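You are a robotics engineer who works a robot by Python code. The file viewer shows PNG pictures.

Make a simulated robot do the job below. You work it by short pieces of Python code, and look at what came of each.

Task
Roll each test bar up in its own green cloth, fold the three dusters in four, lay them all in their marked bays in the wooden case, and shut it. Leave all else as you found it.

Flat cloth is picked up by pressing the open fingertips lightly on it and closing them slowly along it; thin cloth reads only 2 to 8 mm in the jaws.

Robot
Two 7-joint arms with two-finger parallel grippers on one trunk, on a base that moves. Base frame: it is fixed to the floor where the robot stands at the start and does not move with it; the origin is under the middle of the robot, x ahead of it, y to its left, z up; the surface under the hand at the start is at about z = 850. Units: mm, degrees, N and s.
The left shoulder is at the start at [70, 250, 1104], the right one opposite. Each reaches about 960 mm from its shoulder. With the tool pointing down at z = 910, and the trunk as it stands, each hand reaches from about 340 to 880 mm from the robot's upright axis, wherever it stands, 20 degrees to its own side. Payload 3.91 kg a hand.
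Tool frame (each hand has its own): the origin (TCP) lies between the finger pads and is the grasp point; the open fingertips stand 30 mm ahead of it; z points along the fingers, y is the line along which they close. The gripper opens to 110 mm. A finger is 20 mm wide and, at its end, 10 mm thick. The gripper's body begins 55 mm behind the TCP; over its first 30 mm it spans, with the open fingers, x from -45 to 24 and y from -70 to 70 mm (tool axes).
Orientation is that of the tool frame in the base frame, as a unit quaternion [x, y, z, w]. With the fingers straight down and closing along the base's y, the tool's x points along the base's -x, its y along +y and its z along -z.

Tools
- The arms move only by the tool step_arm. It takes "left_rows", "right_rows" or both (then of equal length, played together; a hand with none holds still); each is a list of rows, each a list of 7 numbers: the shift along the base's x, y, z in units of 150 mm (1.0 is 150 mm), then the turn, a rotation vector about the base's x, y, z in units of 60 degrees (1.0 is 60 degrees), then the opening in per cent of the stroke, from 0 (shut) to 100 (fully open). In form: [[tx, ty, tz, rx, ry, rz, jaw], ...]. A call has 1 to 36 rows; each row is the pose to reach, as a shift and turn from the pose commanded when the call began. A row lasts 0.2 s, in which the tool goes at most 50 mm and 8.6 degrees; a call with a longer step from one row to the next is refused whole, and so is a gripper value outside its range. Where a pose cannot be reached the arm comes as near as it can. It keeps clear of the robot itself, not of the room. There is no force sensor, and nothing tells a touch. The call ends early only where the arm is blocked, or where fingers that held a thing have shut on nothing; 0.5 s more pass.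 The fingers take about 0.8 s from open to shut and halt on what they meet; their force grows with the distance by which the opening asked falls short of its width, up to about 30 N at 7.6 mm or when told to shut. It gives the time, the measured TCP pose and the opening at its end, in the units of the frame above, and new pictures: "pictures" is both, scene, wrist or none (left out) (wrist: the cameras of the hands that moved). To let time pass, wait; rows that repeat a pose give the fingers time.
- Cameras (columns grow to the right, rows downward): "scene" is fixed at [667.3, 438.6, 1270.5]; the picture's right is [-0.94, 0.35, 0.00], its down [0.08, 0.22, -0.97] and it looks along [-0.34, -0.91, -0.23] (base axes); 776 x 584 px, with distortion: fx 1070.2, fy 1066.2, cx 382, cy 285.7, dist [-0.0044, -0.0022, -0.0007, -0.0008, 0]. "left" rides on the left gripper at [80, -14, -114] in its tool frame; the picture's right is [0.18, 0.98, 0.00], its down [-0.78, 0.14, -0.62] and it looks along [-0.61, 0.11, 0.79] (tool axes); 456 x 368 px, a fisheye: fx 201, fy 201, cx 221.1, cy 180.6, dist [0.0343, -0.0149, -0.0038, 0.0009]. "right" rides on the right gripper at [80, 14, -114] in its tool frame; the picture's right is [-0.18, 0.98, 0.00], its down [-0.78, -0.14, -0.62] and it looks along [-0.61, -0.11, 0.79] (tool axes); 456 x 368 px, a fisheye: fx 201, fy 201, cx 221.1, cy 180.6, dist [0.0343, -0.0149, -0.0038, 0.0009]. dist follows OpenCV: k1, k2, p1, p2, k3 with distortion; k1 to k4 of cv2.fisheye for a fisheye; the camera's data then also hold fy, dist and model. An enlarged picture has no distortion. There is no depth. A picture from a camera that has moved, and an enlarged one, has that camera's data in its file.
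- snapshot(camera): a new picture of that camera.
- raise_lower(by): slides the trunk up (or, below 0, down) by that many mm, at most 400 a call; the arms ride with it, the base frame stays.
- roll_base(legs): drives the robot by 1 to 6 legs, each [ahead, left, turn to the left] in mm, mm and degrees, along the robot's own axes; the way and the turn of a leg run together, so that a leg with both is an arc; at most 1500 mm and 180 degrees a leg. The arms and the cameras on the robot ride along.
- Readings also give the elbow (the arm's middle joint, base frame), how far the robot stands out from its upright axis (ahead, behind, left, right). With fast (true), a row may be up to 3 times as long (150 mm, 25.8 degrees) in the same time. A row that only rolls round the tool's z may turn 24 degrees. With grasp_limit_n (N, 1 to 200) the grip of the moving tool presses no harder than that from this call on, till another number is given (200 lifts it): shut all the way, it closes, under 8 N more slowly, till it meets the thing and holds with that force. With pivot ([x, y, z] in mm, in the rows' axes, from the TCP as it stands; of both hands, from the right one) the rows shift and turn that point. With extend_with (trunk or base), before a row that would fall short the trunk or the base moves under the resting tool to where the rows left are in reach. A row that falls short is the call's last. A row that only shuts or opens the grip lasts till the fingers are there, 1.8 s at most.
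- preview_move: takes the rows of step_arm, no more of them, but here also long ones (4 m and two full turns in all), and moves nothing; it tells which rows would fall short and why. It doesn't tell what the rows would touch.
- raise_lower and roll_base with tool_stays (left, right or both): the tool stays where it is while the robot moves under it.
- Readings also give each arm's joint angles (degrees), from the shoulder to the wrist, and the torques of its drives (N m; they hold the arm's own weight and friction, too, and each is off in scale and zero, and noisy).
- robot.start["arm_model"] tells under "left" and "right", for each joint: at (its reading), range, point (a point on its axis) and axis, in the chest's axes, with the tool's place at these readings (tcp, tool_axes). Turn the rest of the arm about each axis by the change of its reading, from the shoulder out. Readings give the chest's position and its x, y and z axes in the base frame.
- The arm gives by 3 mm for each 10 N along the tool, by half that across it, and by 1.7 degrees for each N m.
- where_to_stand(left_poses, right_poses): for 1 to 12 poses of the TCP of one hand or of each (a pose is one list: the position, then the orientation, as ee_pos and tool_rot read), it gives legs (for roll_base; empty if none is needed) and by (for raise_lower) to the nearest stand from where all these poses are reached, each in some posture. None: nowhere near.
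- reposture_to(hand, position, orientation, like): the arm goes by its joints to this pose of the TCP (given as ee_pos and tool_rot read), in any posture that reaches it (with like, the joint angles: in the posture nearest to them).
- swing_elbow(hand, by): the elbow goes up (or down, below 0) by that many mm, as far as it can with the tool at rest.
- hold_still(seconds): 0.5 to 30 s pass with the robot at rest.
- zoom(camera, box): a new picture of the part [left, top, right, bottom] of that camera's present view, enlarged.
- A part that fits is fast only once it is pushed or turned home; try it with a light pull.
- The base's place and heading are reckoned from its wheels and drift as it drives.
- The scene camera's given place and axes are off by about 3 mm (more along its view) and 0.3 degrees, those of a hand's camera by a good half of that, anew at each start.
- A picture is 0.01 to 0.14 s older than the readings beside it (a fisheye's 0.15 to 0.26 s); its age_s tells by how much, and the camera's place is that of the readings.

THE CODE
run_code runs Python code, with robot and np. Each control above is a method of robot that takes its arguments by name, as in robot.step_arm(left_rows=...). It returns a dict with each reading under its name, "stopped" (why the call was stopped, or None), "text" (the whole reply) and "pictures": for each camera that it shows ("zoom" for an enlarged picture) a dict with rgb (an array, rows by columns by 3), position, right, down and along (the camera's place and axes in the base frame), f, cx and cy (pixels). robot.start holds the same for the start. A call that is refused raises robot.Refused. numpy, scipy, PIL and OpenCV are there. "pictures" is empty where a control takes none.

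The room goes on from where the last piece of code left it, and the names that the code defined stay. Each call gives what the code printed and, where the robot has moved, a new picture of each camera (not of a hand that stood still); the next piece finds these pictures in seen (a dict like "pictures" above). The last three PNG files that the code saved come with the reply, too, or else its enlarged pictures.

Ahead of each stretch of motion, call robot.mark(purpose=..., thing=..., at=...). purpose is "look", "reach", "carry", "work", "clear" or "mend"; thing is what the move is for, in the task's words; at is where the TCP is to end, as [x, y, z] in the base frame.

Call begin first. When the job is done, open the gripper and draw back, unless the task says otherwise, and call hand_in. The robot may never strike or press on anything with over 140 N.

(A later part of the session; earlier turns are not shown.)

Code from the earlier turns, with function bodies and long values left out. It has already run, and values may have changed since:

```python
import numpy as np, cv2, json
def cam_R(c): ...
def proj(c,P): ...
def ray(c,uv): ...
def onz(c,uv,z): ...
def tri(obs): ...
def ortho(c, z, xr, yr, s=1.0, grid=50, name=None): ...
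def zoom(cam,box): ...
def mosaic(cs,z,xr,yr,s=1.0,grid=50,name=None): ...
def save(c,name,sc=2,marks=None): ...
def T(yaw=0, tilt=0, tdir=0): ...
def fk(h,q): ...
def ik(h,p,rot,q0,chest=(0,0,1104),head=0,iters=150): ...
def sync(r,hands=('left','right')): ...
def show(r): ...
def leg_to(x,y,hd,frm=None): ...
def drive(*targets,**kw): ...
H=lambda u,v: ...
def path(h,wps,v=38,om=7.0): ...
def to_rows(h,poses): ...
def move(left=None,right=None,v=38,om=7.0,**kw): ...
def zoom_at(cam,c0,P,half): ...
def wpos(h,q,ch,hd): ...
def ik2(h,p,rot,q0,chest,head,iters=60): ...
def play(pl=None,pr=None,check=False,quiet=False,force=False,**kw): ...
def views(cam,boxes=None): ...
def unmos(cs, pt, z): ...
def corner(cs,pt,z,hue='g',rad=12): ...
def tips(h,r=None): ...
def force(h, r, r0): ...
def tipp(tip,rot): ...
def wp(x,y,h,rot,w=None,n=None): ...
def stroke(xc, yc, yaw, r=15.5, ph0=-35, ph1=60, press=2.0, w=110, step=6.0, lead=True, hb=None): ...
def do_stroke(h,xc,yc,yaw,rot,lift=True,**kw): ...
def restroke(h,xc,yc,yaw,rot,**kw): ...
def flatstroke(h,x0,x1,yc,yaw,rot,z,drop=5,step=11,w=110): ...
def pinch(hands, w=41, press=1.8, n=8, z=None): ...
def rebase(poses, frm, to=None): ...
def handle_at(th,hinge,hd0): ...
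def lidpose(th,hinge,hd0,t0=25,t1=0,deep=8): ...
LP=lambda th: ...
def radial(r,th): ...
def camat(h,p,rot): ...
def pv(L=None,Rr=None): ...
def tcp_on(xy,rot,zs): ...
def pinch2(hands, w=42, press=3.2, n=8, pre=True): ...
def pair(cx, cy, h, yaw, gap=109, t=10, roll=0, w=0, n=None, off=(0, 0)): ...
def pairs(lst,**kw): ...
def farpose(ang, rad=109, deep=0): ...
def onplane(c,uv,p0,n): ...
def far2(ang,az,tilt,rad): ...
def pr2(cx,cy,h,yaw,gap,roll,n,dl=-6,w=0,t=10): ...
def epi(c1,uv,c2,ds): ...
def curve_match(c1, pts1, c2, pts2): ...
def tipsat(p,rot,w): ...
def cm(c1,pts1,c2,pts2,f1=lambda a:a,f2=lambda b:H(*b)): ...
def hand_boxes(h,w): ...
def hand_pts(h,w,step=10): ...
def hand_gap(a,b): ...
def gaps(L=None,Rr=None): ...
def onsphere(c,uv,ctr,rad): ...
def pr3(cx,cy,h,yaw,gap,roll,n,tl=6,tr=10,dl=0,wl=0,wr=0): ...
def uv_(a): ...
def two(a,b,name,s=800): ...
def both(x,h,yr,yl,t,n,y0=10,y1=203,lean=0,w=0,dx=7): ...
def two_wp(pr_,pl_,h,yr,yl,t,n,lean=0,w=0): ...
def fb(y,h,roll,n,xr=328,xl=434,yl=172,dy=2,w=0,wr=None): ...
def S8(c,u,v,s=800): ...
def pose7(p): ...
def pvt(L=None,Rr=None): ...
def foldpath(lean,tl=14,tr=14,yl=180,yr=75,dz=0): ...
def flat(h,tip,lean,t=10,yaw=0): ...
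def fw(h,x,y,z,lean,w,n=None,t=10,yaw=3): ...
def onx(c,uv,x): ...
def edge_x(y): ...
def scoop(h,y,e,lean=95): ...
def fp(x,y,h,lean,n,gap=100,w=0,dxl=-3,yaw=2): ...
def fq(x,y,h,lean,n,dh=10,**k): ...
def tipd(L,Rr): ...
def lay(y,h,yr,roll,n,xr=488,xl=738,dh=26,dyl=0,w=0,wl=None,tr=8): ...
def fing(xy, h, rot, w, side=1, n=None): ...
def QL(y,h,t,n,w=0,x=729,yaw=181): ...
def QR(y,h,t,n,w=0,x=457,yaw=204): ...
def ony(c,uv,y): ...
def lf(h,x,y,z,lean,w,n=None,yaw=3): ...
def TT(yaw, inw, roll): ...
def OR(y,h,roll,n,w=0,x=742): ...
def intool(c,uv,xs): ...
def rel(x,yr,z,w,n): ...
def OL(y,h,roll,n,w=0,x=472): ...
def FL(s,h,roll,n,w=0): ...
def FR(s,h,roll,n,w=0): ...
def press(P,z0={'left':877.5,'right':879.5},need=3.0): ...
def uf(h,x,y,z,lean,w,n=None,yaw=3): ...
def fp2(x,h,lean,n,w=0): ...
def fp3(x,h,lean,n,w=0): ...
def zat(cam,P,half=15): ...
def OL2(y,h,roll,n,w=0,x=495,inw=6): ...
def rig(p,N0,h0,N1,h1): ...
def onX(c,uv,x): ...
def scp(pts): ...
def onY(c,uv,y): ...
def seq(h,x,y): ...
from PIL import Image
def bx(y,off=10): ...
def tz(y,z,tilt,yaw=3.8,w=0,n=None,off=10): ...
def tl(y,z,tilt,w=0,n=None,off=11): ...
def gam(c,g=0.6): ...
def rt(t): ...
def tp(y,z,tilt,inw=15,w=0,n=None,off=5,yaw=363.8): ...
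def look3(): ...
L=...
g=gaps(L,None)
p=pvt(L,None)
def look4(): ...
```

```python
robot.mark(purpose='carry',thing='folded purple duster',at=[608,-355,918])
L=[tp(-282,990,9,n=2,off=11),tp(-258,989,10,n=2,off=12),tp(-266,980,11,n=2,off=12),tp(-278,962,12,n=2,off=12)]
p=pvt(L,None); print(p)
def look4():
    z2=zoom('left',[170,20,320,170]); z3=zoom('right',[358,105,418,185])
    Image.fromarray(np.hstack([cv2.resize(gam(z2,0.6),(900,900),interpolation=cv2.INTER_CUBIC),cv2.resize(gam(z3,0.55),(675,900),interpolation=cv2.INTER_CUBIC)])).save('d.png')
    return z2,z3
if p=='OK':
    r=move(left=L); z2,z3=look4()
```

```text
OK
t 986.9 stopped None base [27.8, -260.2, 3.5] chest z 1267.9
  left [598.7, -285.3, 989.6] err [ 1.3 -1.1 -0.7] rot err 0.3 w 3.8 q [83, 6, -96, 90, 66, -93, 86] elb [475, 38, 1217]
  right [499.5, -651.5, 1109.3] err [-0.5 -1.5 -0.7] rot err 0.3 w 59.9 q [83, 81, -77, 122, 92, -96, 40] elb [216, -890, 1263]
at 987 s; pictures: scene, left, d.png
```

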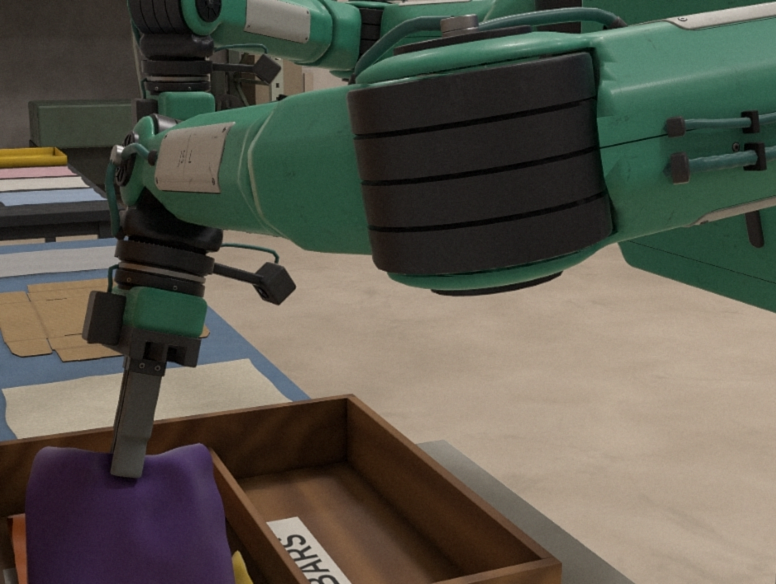

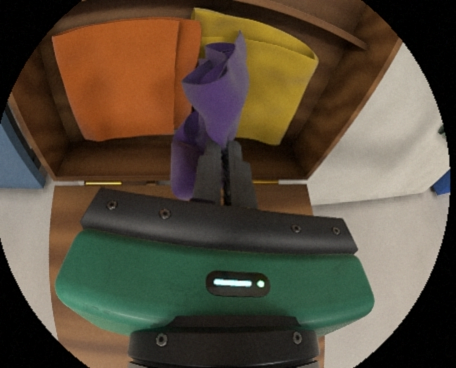

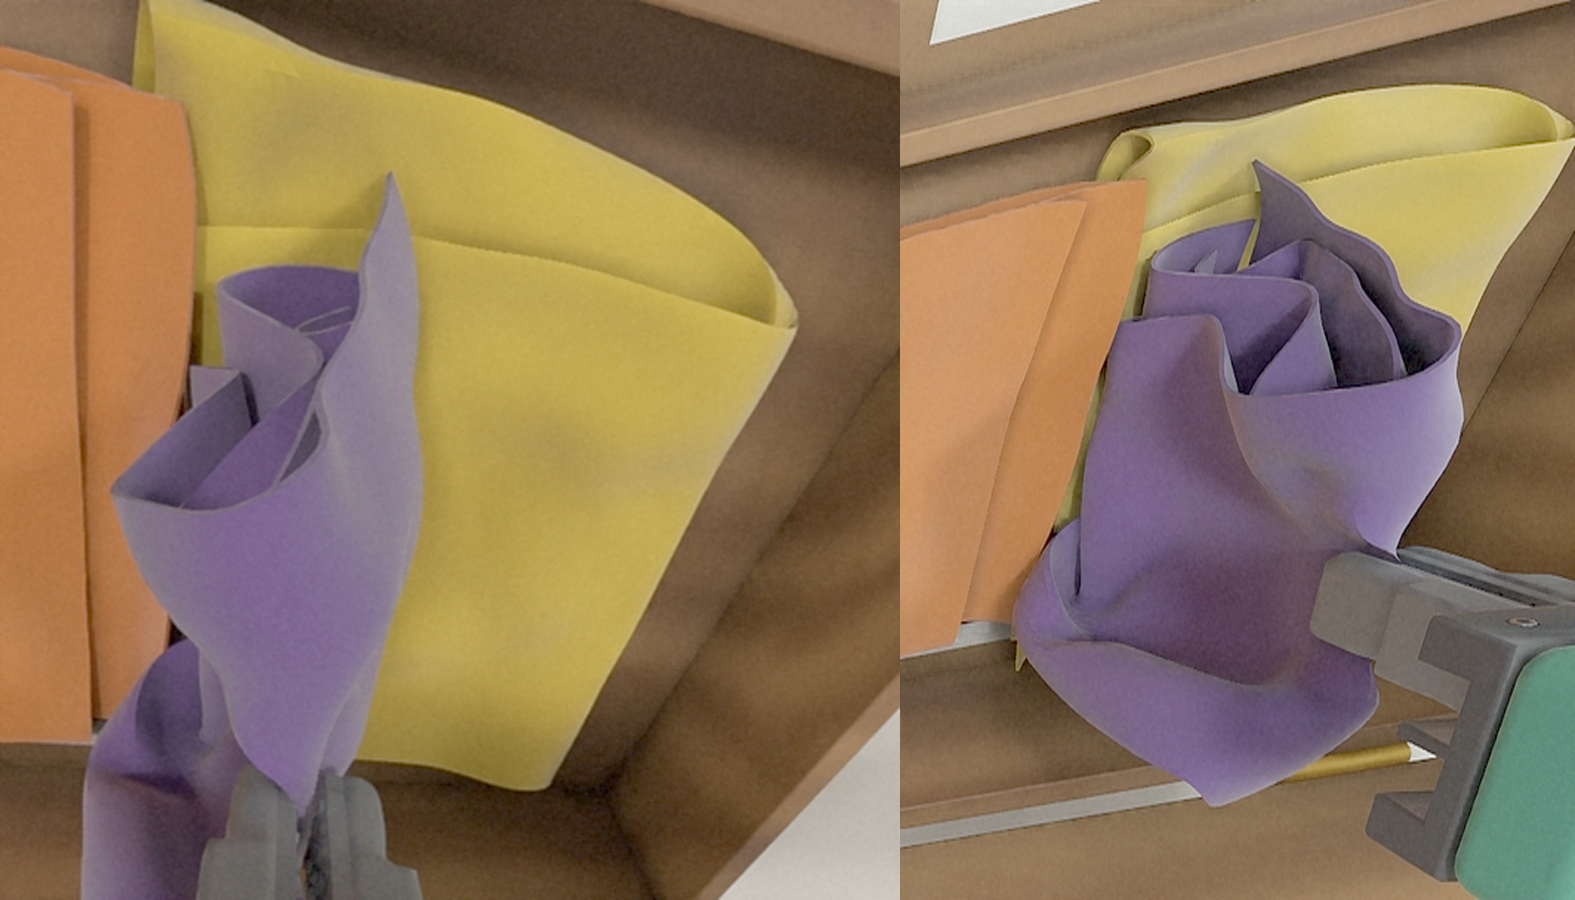

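```python
L=[tp(-308,952,14,n=2,off=12),tp(-340,928,15,n=3,off=12)]
p=pvt(L,None); print(p)
def look4():
    z2=zoom('left',[170,20,340,190]); z3=zoom('right',[335,105,405,195])
    Image.fromarray(np.hstack([cv2.resize(gam(z2,0.6),(900,900),interpolation=cv2.INTER_CUBIC),cv2.resize(gam(z3,0.55),(700,900),interpolation=cv2.INTER_CUBIC)])).save('d.png')
    return z2,z3
if p=='OK':
    r=move(left=L); z2,z3=look4()
```

```text
OK
t 988.6 stopped None base [27.8, -260.2, 3.5] chest z 1269.0
  left [602.5, -347.7, 955.9] err [ 0.9 -0.  -0.1] rot err 0.2 w 3.8 q [80, -5, -99, 78, 65, -93, 86] elb [473, -38, 1200]
  right [499.5, -651.1, 1109.5] err [-0.5 -1.1 -0.5] rot err 0.3 w 59.9 q [83, 81, -77, 122, 92, -96, 40] elb [217, -890, 1263]
at 989 s; pictures: scene, left, d.png
```

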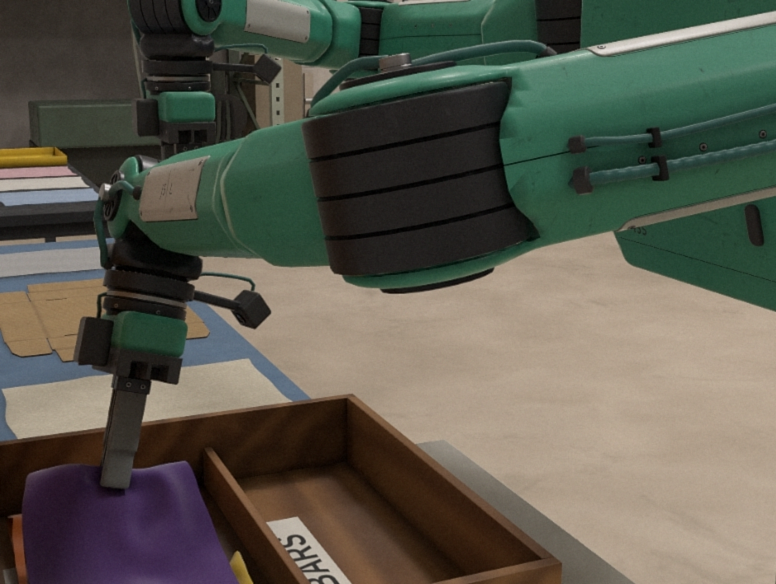

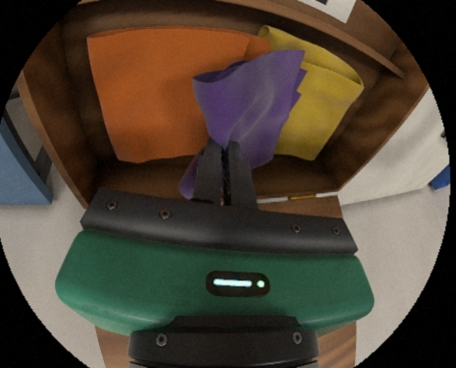

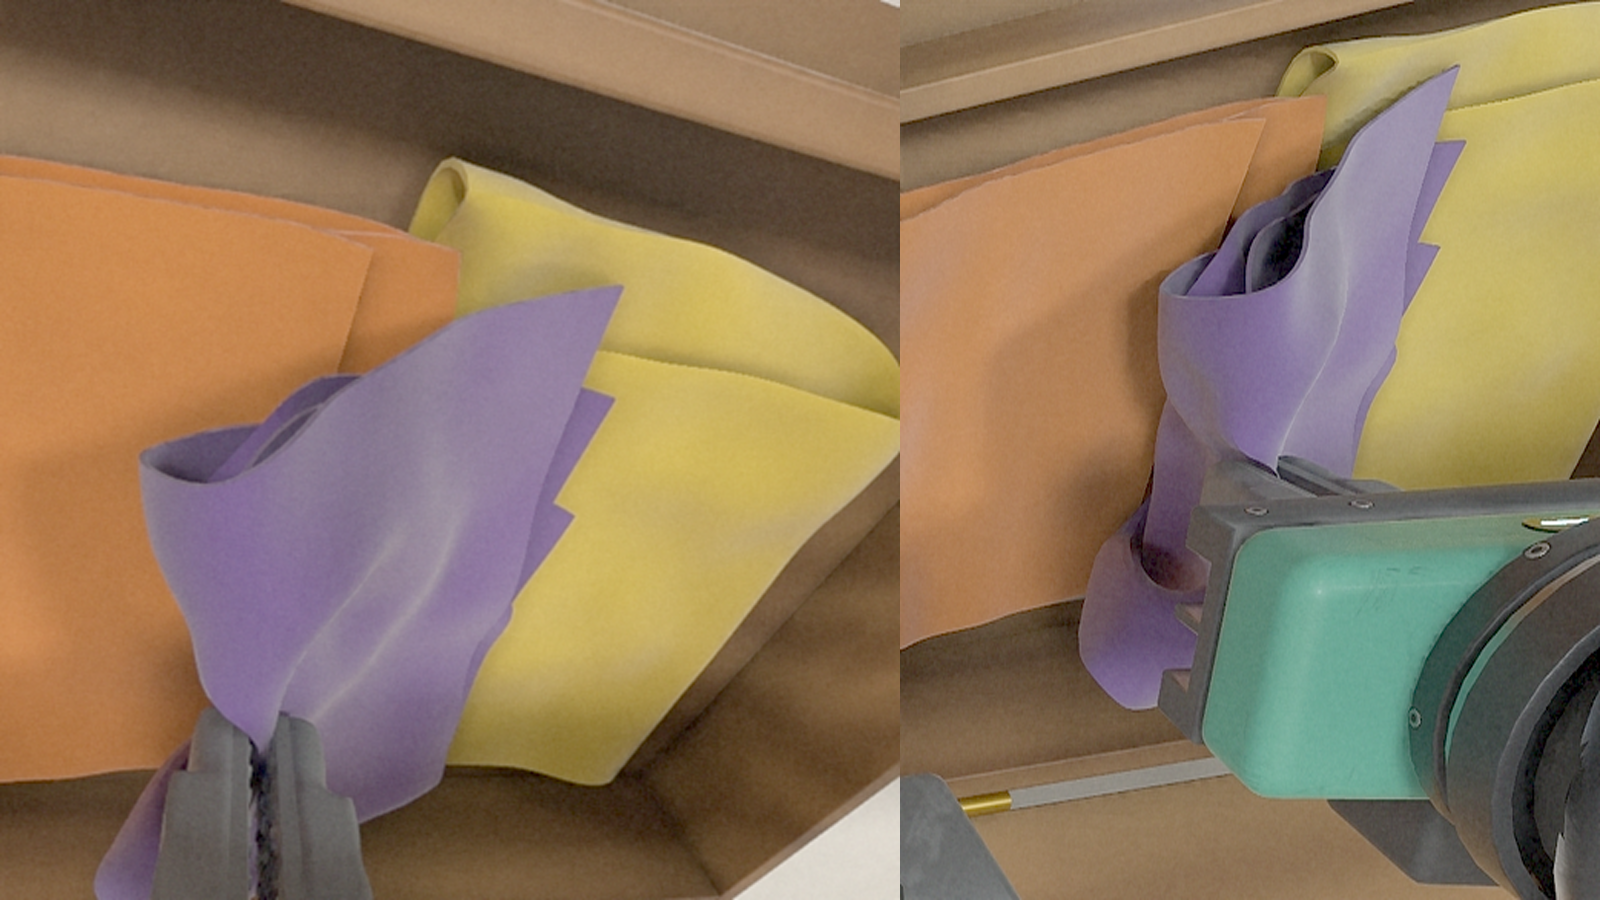

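```python
L=[tp(-358,908,15,n=2,off=13,inw=13),tp(-370,892,15,n=2,off=14,inw=10)]
p=pvt(L,None); print(p)
if p=='OK':
    r=move(left=L); z2,z3=look4()
    V=views('left',[[170,10,310,130],[260,10,400,140],[220,100,380,220]])
    A=mosaic(V,878,(490,720),(-470,-200),3,50,'a.png')
    im=np.array(Image.open('a.png')); Image.fromarray((255*(im/255.)**0.7).astype(np.uint8)).save('a.png')
```

```text
OK
t 990.0 stopped None base [27.8, -260.2, 3.5] chest z 1269.0
  left [608.5, -378.1, 919.7] err [ 0.4 -0.4 -0.8] rot err 0.2 w 3.8 q [76, -11, -98, 66, 67, -91, 80] elb [463, -78, 1175]
  right [499.5, -651.1, 1109.5] err [-0.5 -1.1 -0.5] rot err 0.3 w 59.9 q [83, 81, -77, 122, 92, -96, 40] elb [217, -890, 1263]
at 990 s; pictures: scene, left, d.png, a.png
```

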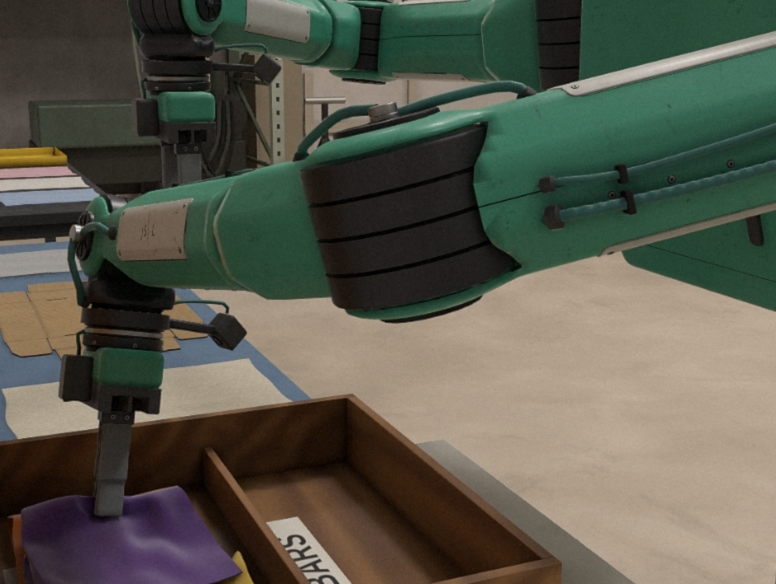

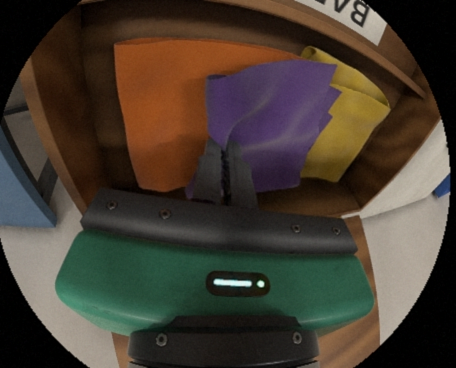

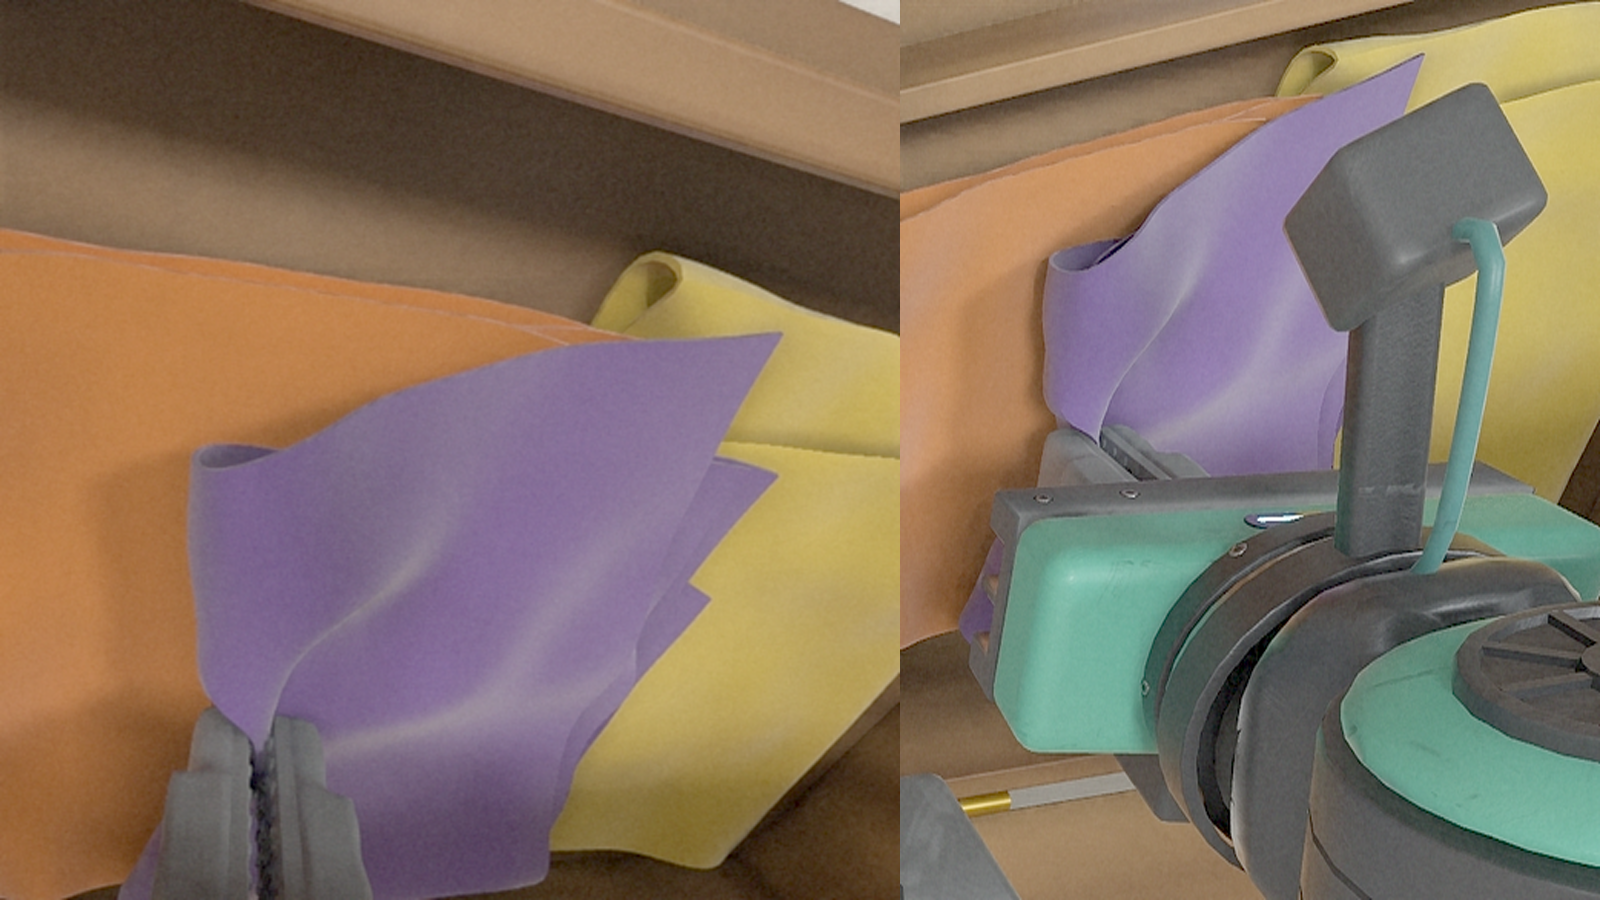

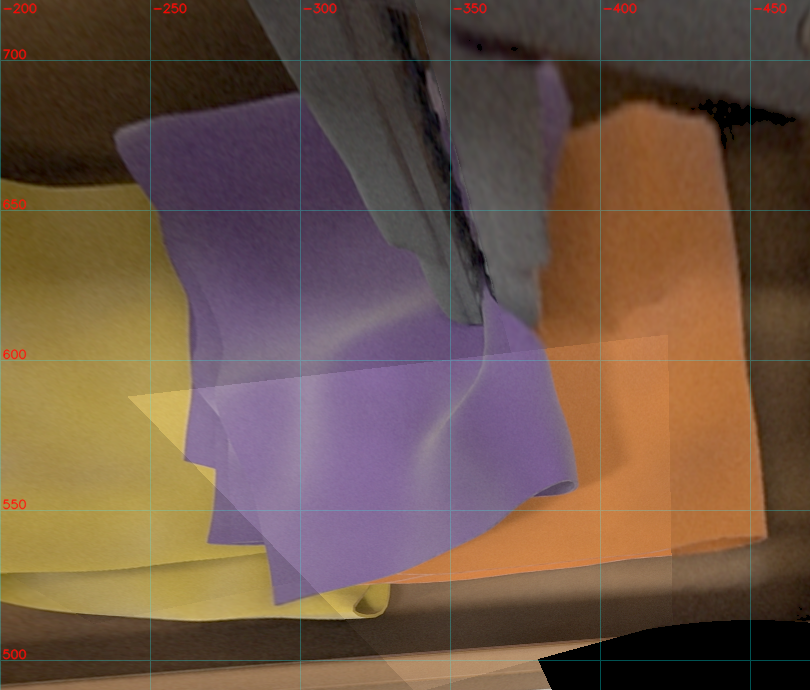

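```python
L=[tp(-366,891,15,n=3,off=-3,inw=14,yaw=353)]
p=pvt(L,None); print(p)
def mos():
    V=views('left',[[170,10,310,130],[260,10,400,140],[220,100,380,220],[120,60,240,200]])
    A=mosaic(V,878,(490,720),(-470,-200),3,50,'a.png')
    im=np.array(Image.open('a.png')); Image.fromarray((255*(im/255.)**0.7).astype(np.uint8)).save('a.png')
if p=='OK':
    r=move(left=L); mos()
```

```text
OK
t 991.1 stopped None base [27.8, -260.2, 3.5] chest z 1268.9
  left [589.4, -374.5, 918.7] err [ 0.6 -0.8 -0.4] rot err 0.3 w 3.8 q [78, -10, -102, 73, 65, -90, 76] elb [466, -68, 1183]
  right [499.6, -651.5, 1109.4] err [-0.4 -1.5 -0.6] rot err 0.3 w 59.9 q [83, 81, -77, 122, 92, -96, 40] elb [217, -890, 1263]
at 991 s; pictures: scene, left, a.png
```

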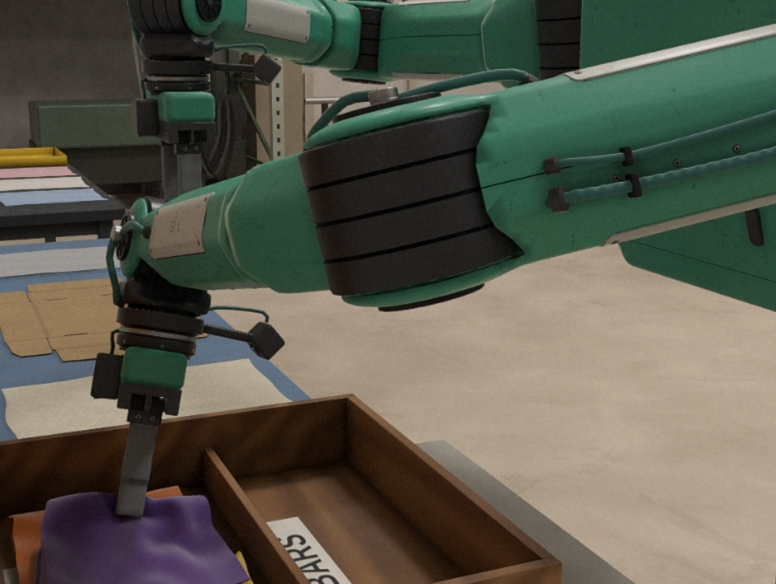

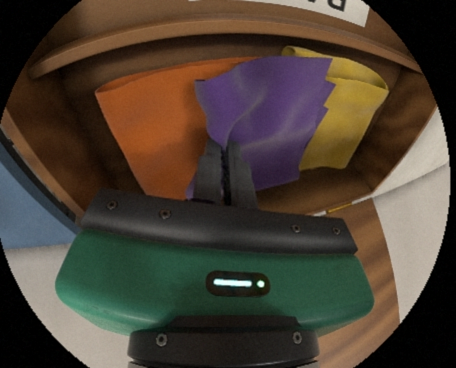

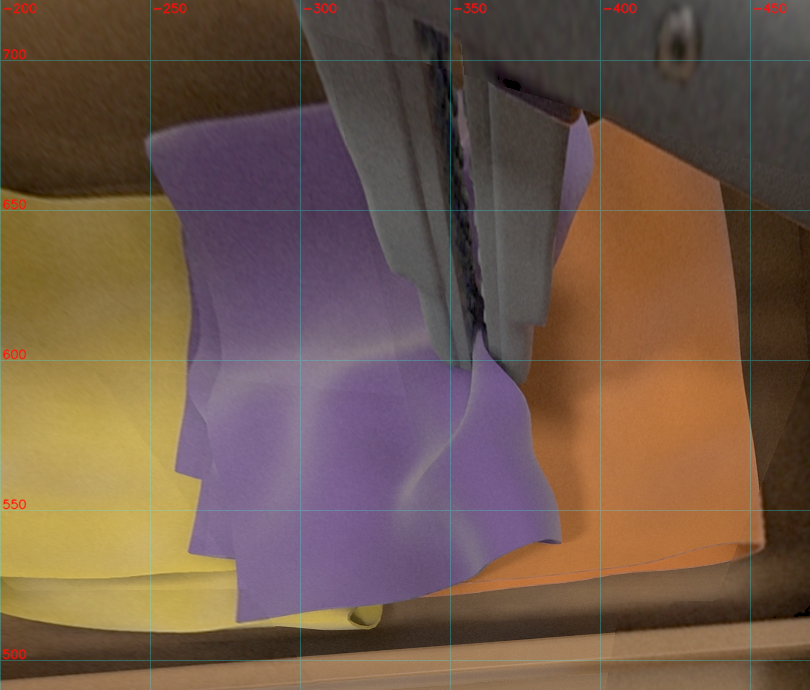

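```python
robot.mark(purpose='clear',thing='purple duster',at=[585,-350,1010])
k=dict(inw=12,yaw=353)
L=[tp(-366,891,14,w=18,n=2,off=-2,**k),tp(-367,890,14,w=18,n=1,off=-2,**k),tp(-392,890,8,w=18,n=3,off=2,**k),tp(-394,925,5,w=18,n=2,off=2,**k),tp(-350,985,0,w=18,n=3,off=-5,inw=4,yaw=353)]
g=gaps(L,None); p=pvt(L,None); print(min(g),p)
if min(g)>20 and p=='OK':
    r=move(left=L); mos()
    z3=zoom('right',[325,105,405,195]); zs=zoom('scene',[0,440,280,584])
    Image.fromarray(np.hstack([cv2.resize(gam(z3,0.6),(667,750),interpolation=cv2.INTER_CUBIC),cv2.resize(gam(zs,0.6),(997,750),interpolation=cv2.INTER_CUBIC)])).save('d.png')
```

```text
104 OK
t 993.8 stopped None base [27.8, -260.2, 3.5] chest z 1269.9
  left [590.9, -350.8, 1014.5] err [ 0.1 -0.8 -0.4] rot err 0.3 w 17.9 q [81, 2, -88, 83, 77, -89, 70] elb [475, 9, 1207]
  right [499.3, -651.5, 1109.4] err [-0.7 -1.5 -0.6] rot err 0.2 w 59.9 q [83, 81, -77, 122, 92, -96, 40] elb [216, -890, 1264]
at 994 s; pictures: scene, left, a.png, d.png
```

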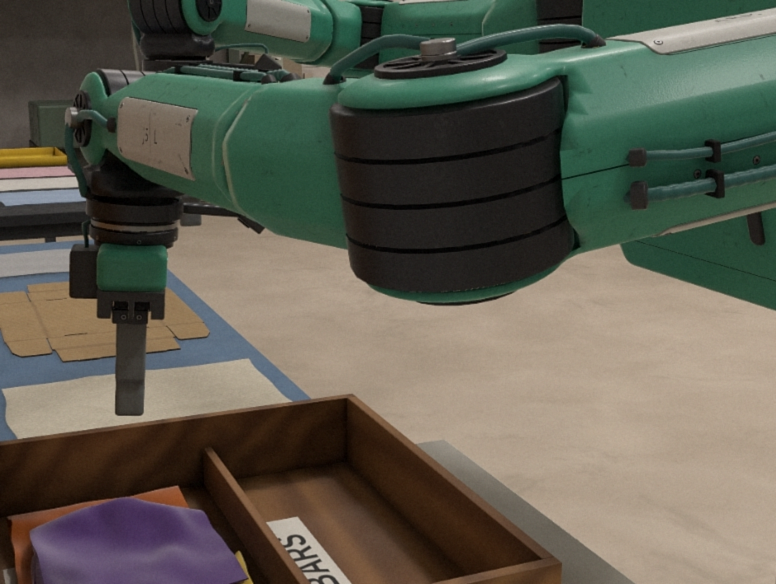

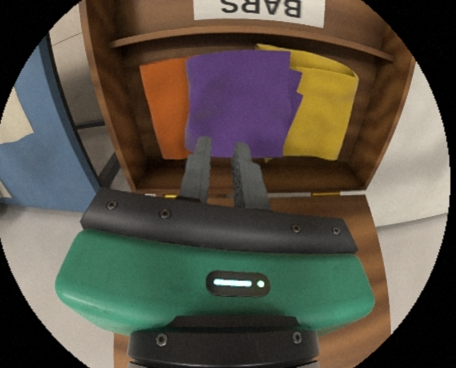

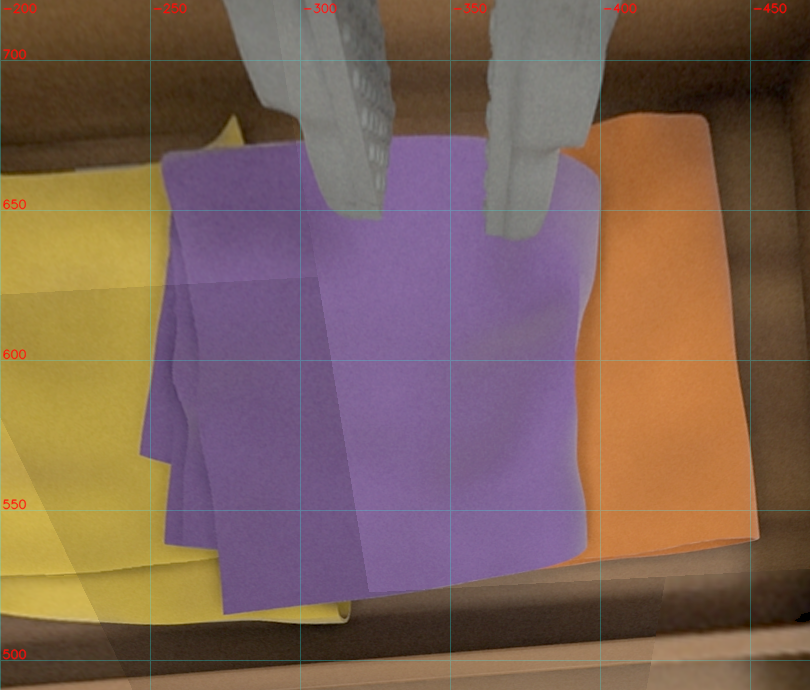

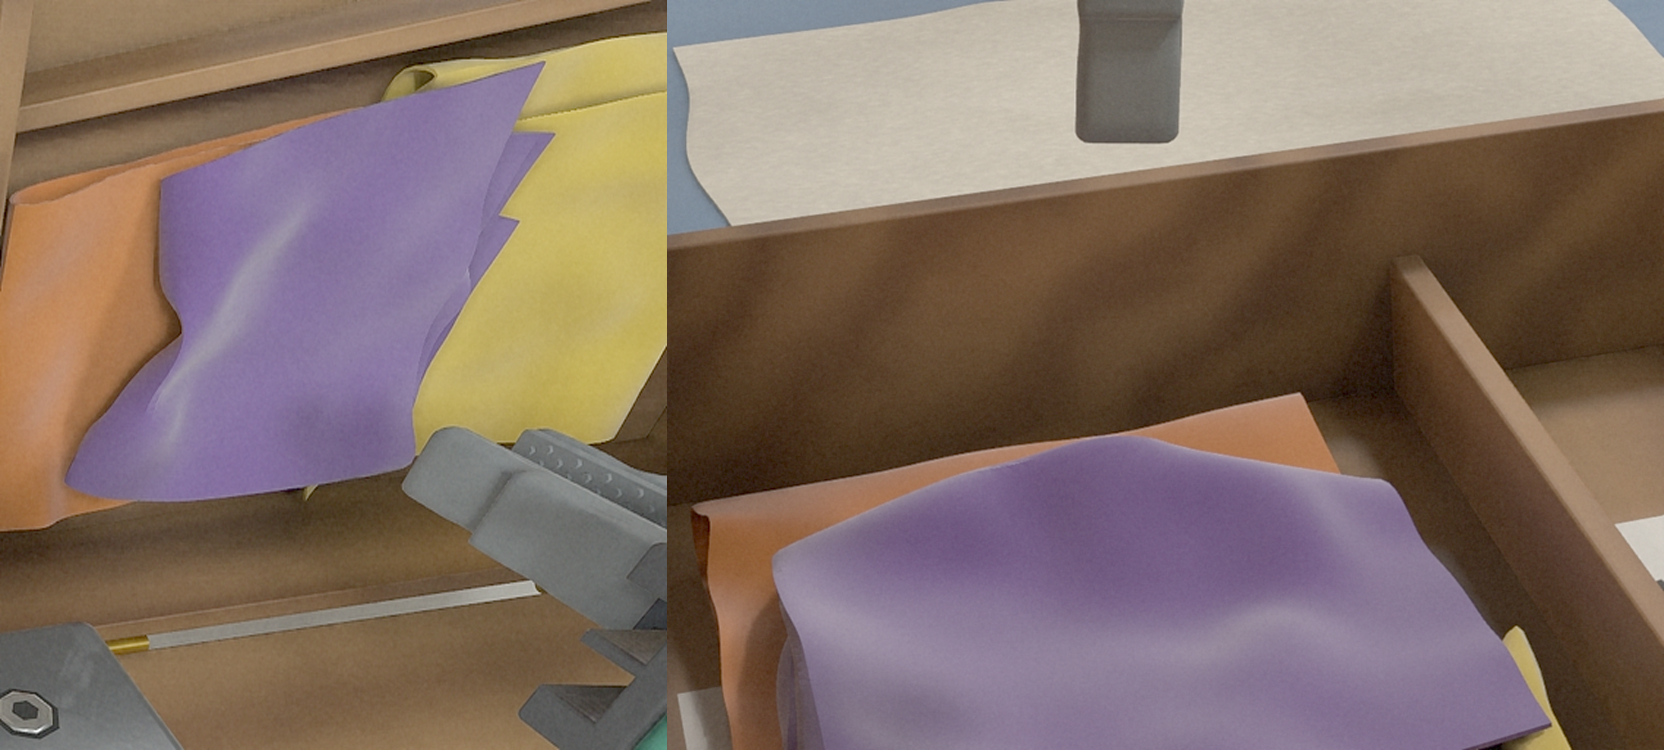

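```python
def Z(c,u,v,W,Hh): return ((u+.5)*c['rgb'].shape[1]/W-.5,(v+.5)*c['rgb'].shape[0]/Hh-.5)
cl=zoom('left',[170,40,250,170])
for nm,a,b in [('apex',(182,332),(1125-667,436)),('front end',(162,182),(1392-667,482)),('back end',(66,482),(775-667,555))]:
    print(nm,tri([(z3,Z(z3,*a,667,750)),(zs,Z(zs,*b,997,750))]))
z4=zoom('right',[328,128,368,178]); 
Image.fromarray(np.hstack([cv2.resize(gam(z4,0.55),(720,900),interpolation=cv2.INTER_CUBIC),cv2.resize(gam(cl,0.55),(554,900),interpolation=cv2.INTER_CUBIC)])).save('d.png')
```

```text
apex (array([ 579.3, -396.4,  898. ]), array([2., 2.]))
front end (array([ 524.9, -405. ,  874.4]), array([10.2, 10.2]))
back end (array([ 656. , -409.8,  875.2]), array([0.8, 0.8]))
at 994 s; pictures: d.png
```

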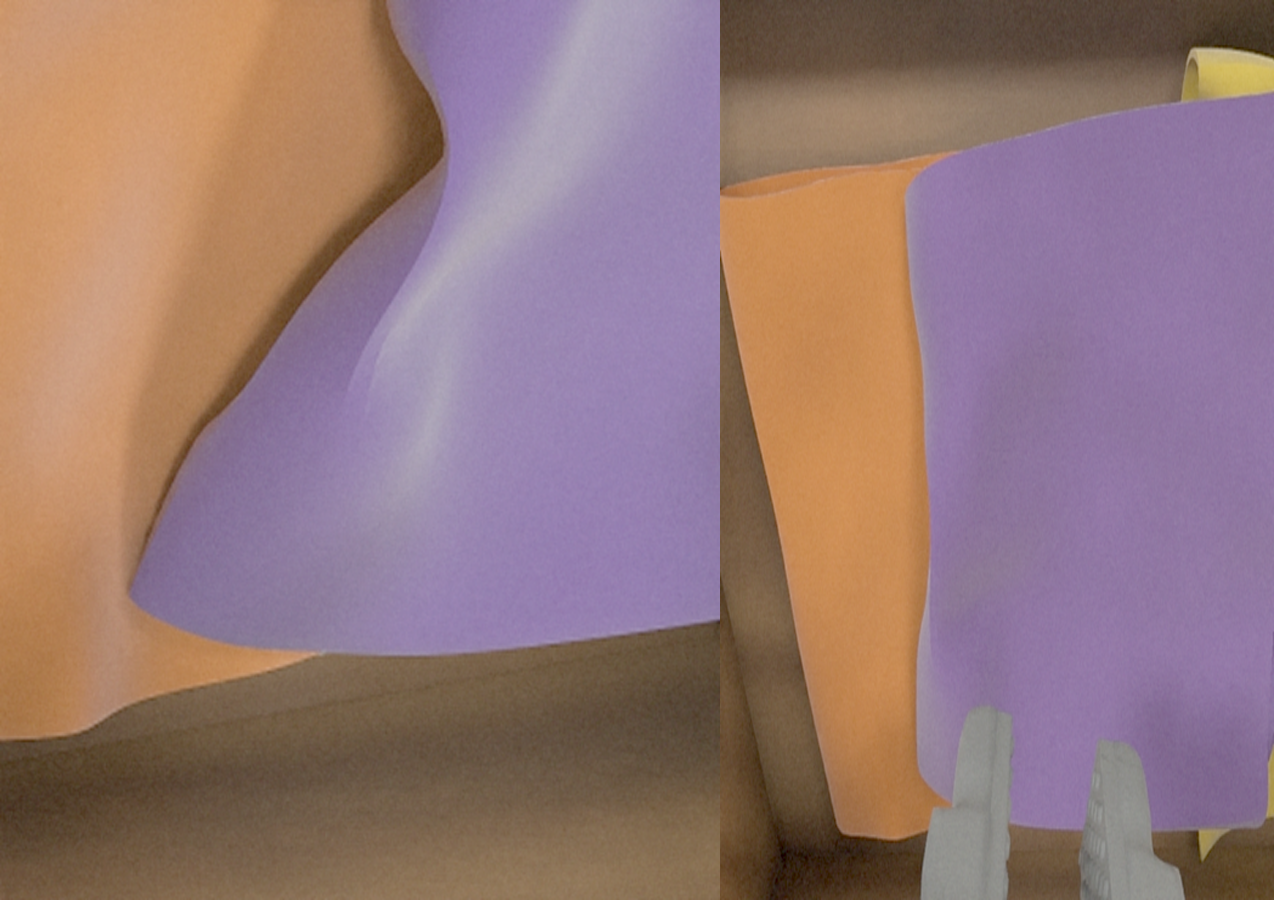

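```python
robot.mark(purpose='work',thing='purple duster (pat its fold flat)',at=[590,-385,906])
k=dict(inw=0,yaw=358,off=-10)
L=[tp(-362,935,0,w=0,n=3,**k),tp(-374,900,0,w=0,n=2,**k),tp(-386,877,0,w=0,n=3,**k),tp(-387,876,0,w=0,n=1,**k),tp(-386,905,0,w=0,n=2,**k),tp(-350,985,0,w=0,n=3,**k)]
g=gaps(L,None); p=pvt(L,None); print(min(g),p)
def look5():
    z3=zoom('right',[325,105,405,195]); zs=zoom('scene',[0,440,280,584])
    Image.fromarray(np.hstack([cv2.resize(gam(z3,0.6),(667,750),interpolation=cv2.INTER_CUBIC),cv2.resize(gam(zs,0.6),(997,750),interpolation=cv2.INTER_CUBIC)])).save('d.png')
    return z3,zs
if min(g)>20 and p=='OK':
    r=move(left=L); mos(); z3,zs=look5()
```

```text
152 OK
t 997.1 stopped None base [27.8, -260.2, 3.5] chest z 1268.8
  left [588.3, -350.7, 1015.0] err [ 0.4 -0.7  0. ] rot err 0.2 w 0.0 q [81, 1, -87, 81, 80, -91, 74] elb [475, 6, 1205]
  right [499.4, -651.5, 1109.4] err [-0.6 -1.5 -0.6] rot err 0.2 w 59.9 q [83, 81, -77, 122, 92, -96, 40] elb [216, -890, 1263]
at 997 s; pictures: scene, left, a.png, d.png
```

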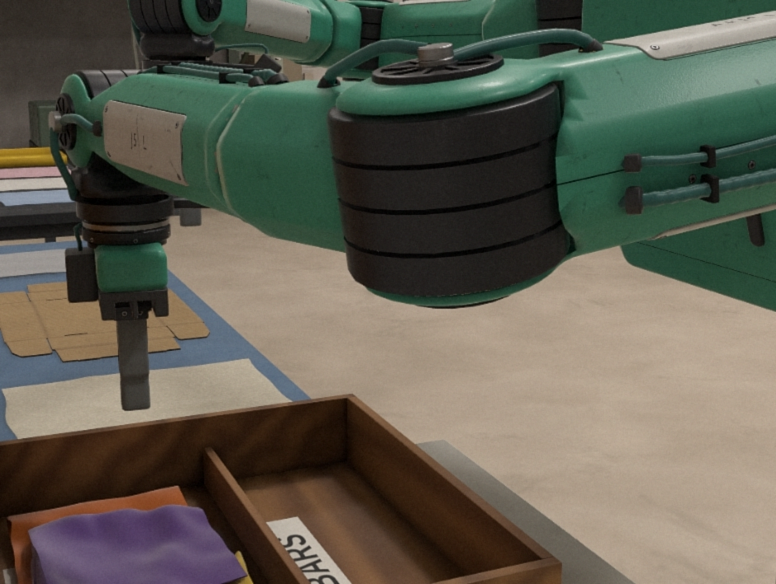

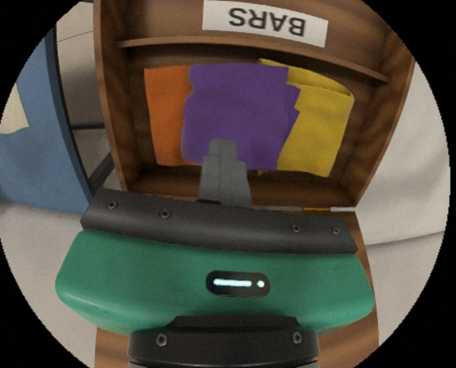

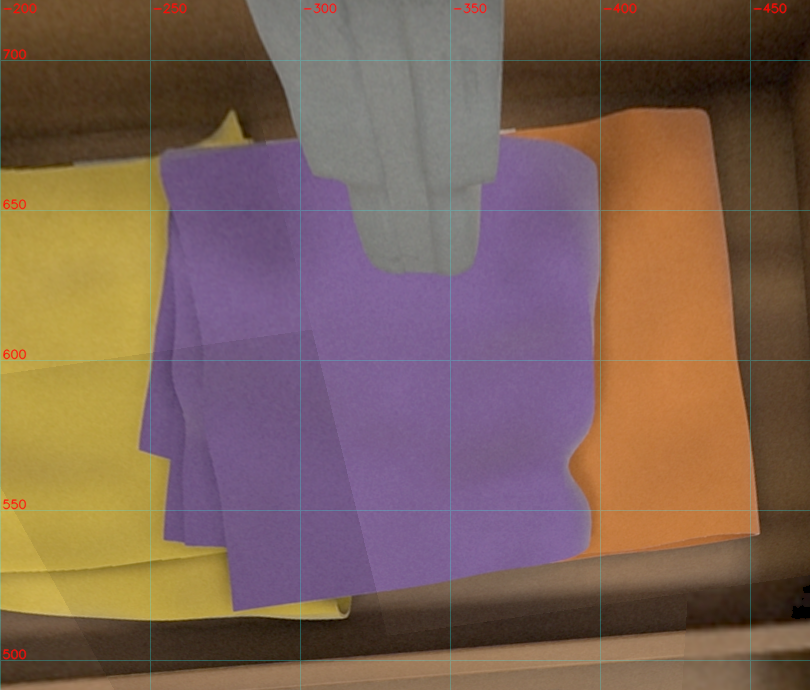

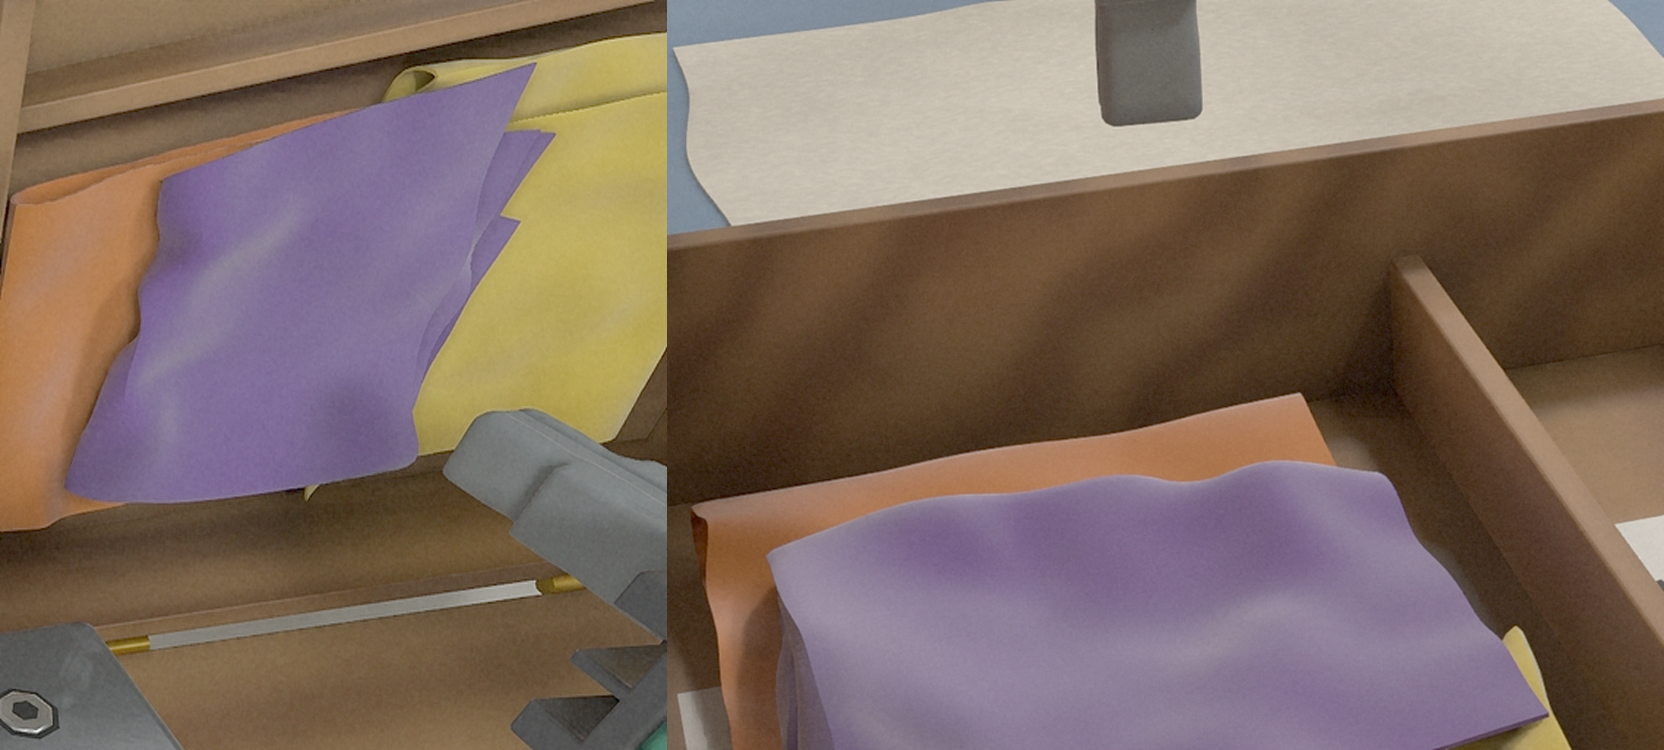

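```python
robot.mark(purpose='work',thing='purple duster (square its top layer)',at=[562,-280,902])
rn=T(358)
r0=move(left=[(tipp([556,-312,925],rn),rn,0,3),(tipp([549,-301,890],rn),rn,0,2)],quiet=True)
r=move(left=[(tipp([548,-300,872],rn),rn,0,2)]); print(force('left',r,r0),(np.array(r0['left_ee_pos'])-tipp([549,-301,890],rn)).round(1))
```

```text
t 999.3 stopped None base [27.8, -260.2, 3.5] chest z 1268.7
  left [548.5, -300.7, 902.3] err [ 0.5 -0.7  0.3] rot err 0.3 w 0.0 q [72, 9, -94, 89, 72, -83, 77] elb [455, 57, 1143]
  right [499.5, -651.3, 1109.5] err [-0.5 -1.3 -0.5] rot err 0.3 w 59.9 q [83, 81, -77, 122, 92, -96, 40] elb [216, -890, 1263]
[ 0.6 -2.  -1.3] [ 0.8  0.  -0.6]
at 999 s; pictures: scene, left
```

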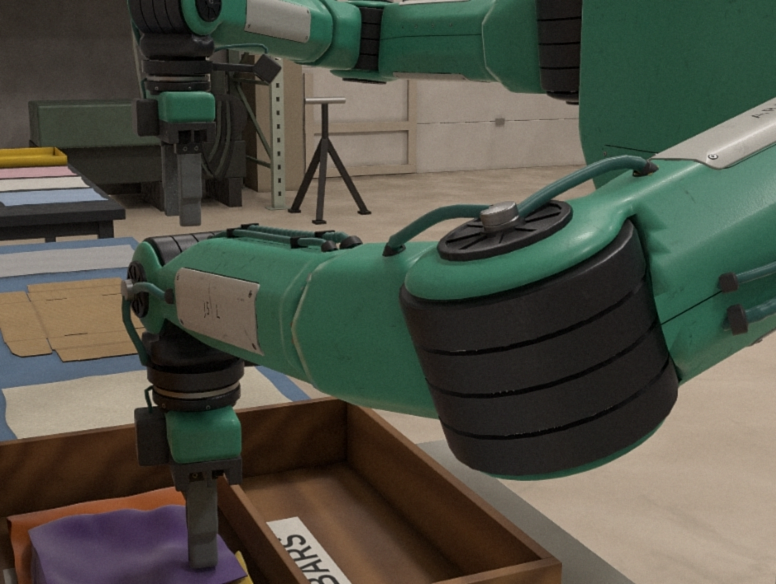

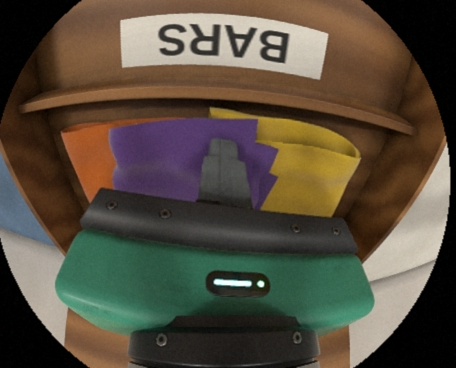

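```python
r=move(left=[(tipp([548,-300,871],rn),rn,0,1),(tipp([562,-282,871],rn),rn,0,3)]); print(force('left',r,r0))
z=zoom('left',[190,90,330,220]); Image.fromarray(cv2.resize(gam(z,0.6),(970,900),interpolation=cv2.INTER_CUBIC)).save('d.png')
```

```text
t 1000.6 stopped None base [27.8, -260.2, 3.5] chest z 1268.7
  left [562.4, -282.5, 900.5] err [ 0.4 -0.5 -0.5] rot err 0.3 w 0.0 q [72, 10, -94, 88, 72, -83, 74] elb [453, 71, 1144]
  right [499.4, -651.4, 1109.4] err [-0.6 -1.4 -0.6] rot err 0.3 w 59.9 q [83, 81, -77, 122, 92, -96, 40] elb [216, -890, 1263]
[ 0.9 -3.  -1.8]
at 1001 s; pictures: scene, left, d.png
```

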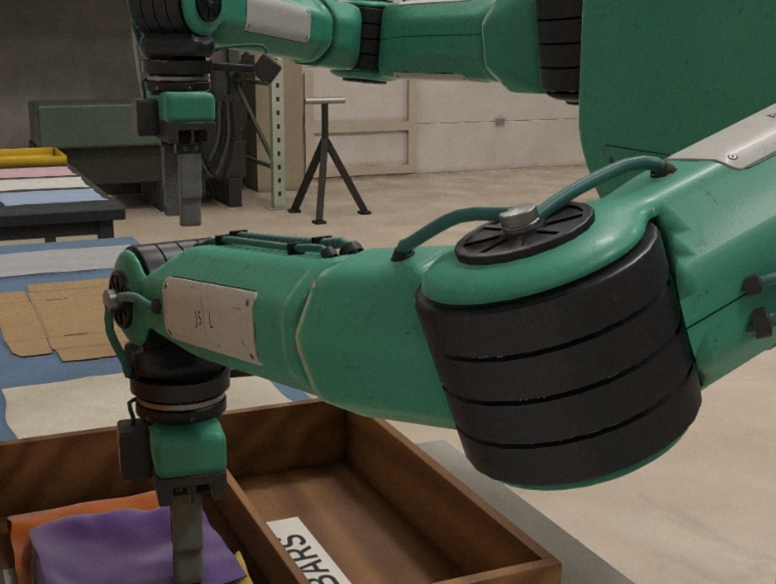

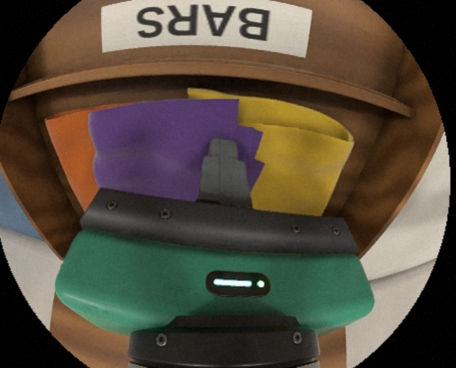

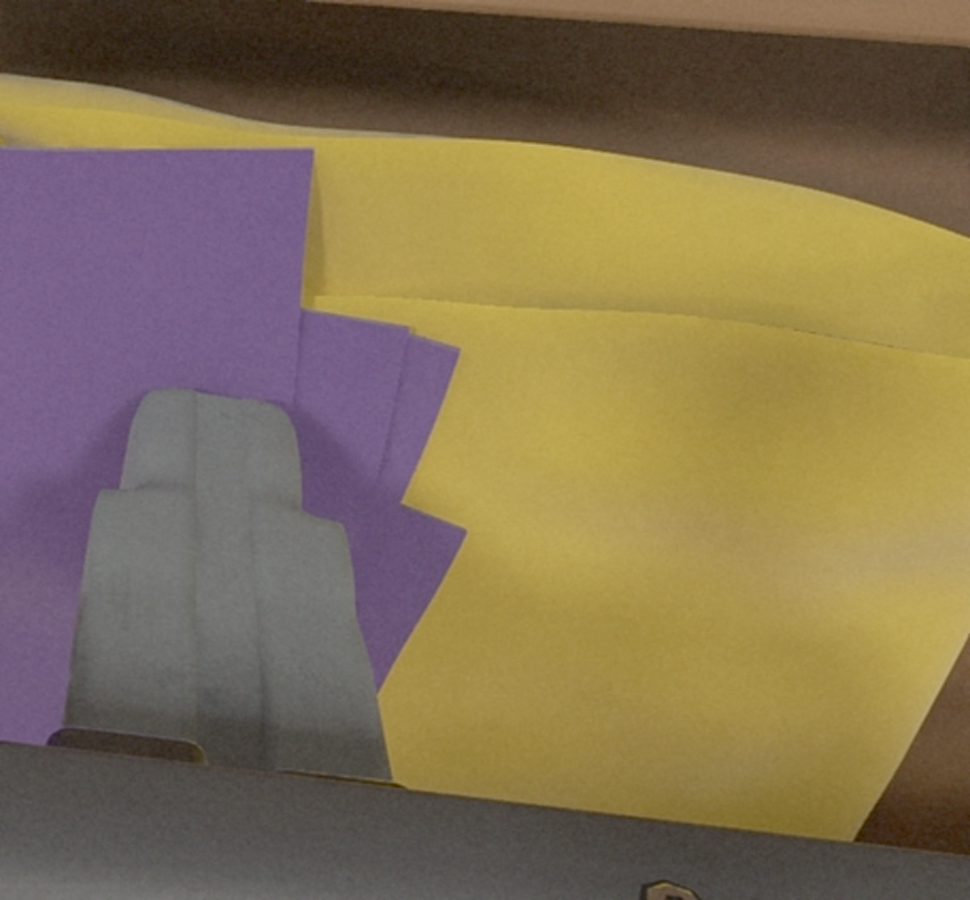

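```python
r0=move(left=[(tipp([548,-301,873],rn),rn,0,2)],quiet=True); e0=r0['left_ee_pos'][2]-903
for zt in (866,863.5,861.5):
    r=move(left=[(tipp([548,-301,zt],rn),rn,0,1)],quiet=True); e=r['left_ee_pos'][2]-(zt+30)-e0; F=force('left',r,r0); print(zt,round(e,1),F)
    if e>0.7 or F[2]>3: break
z=zoom('left',[190,90,330,220]); Image.fromarray(cv2.resize(gam(z,0.6),(970,900),interpolation=cv2.INTER_CUBIC)).save('d.png')
```

```text
866 0.5 [ 0.3 -1.   0.4]
863.5 1.0 [0.5 0.4 0.7]
at 1003 s; pictures: scene, left, d.png
```

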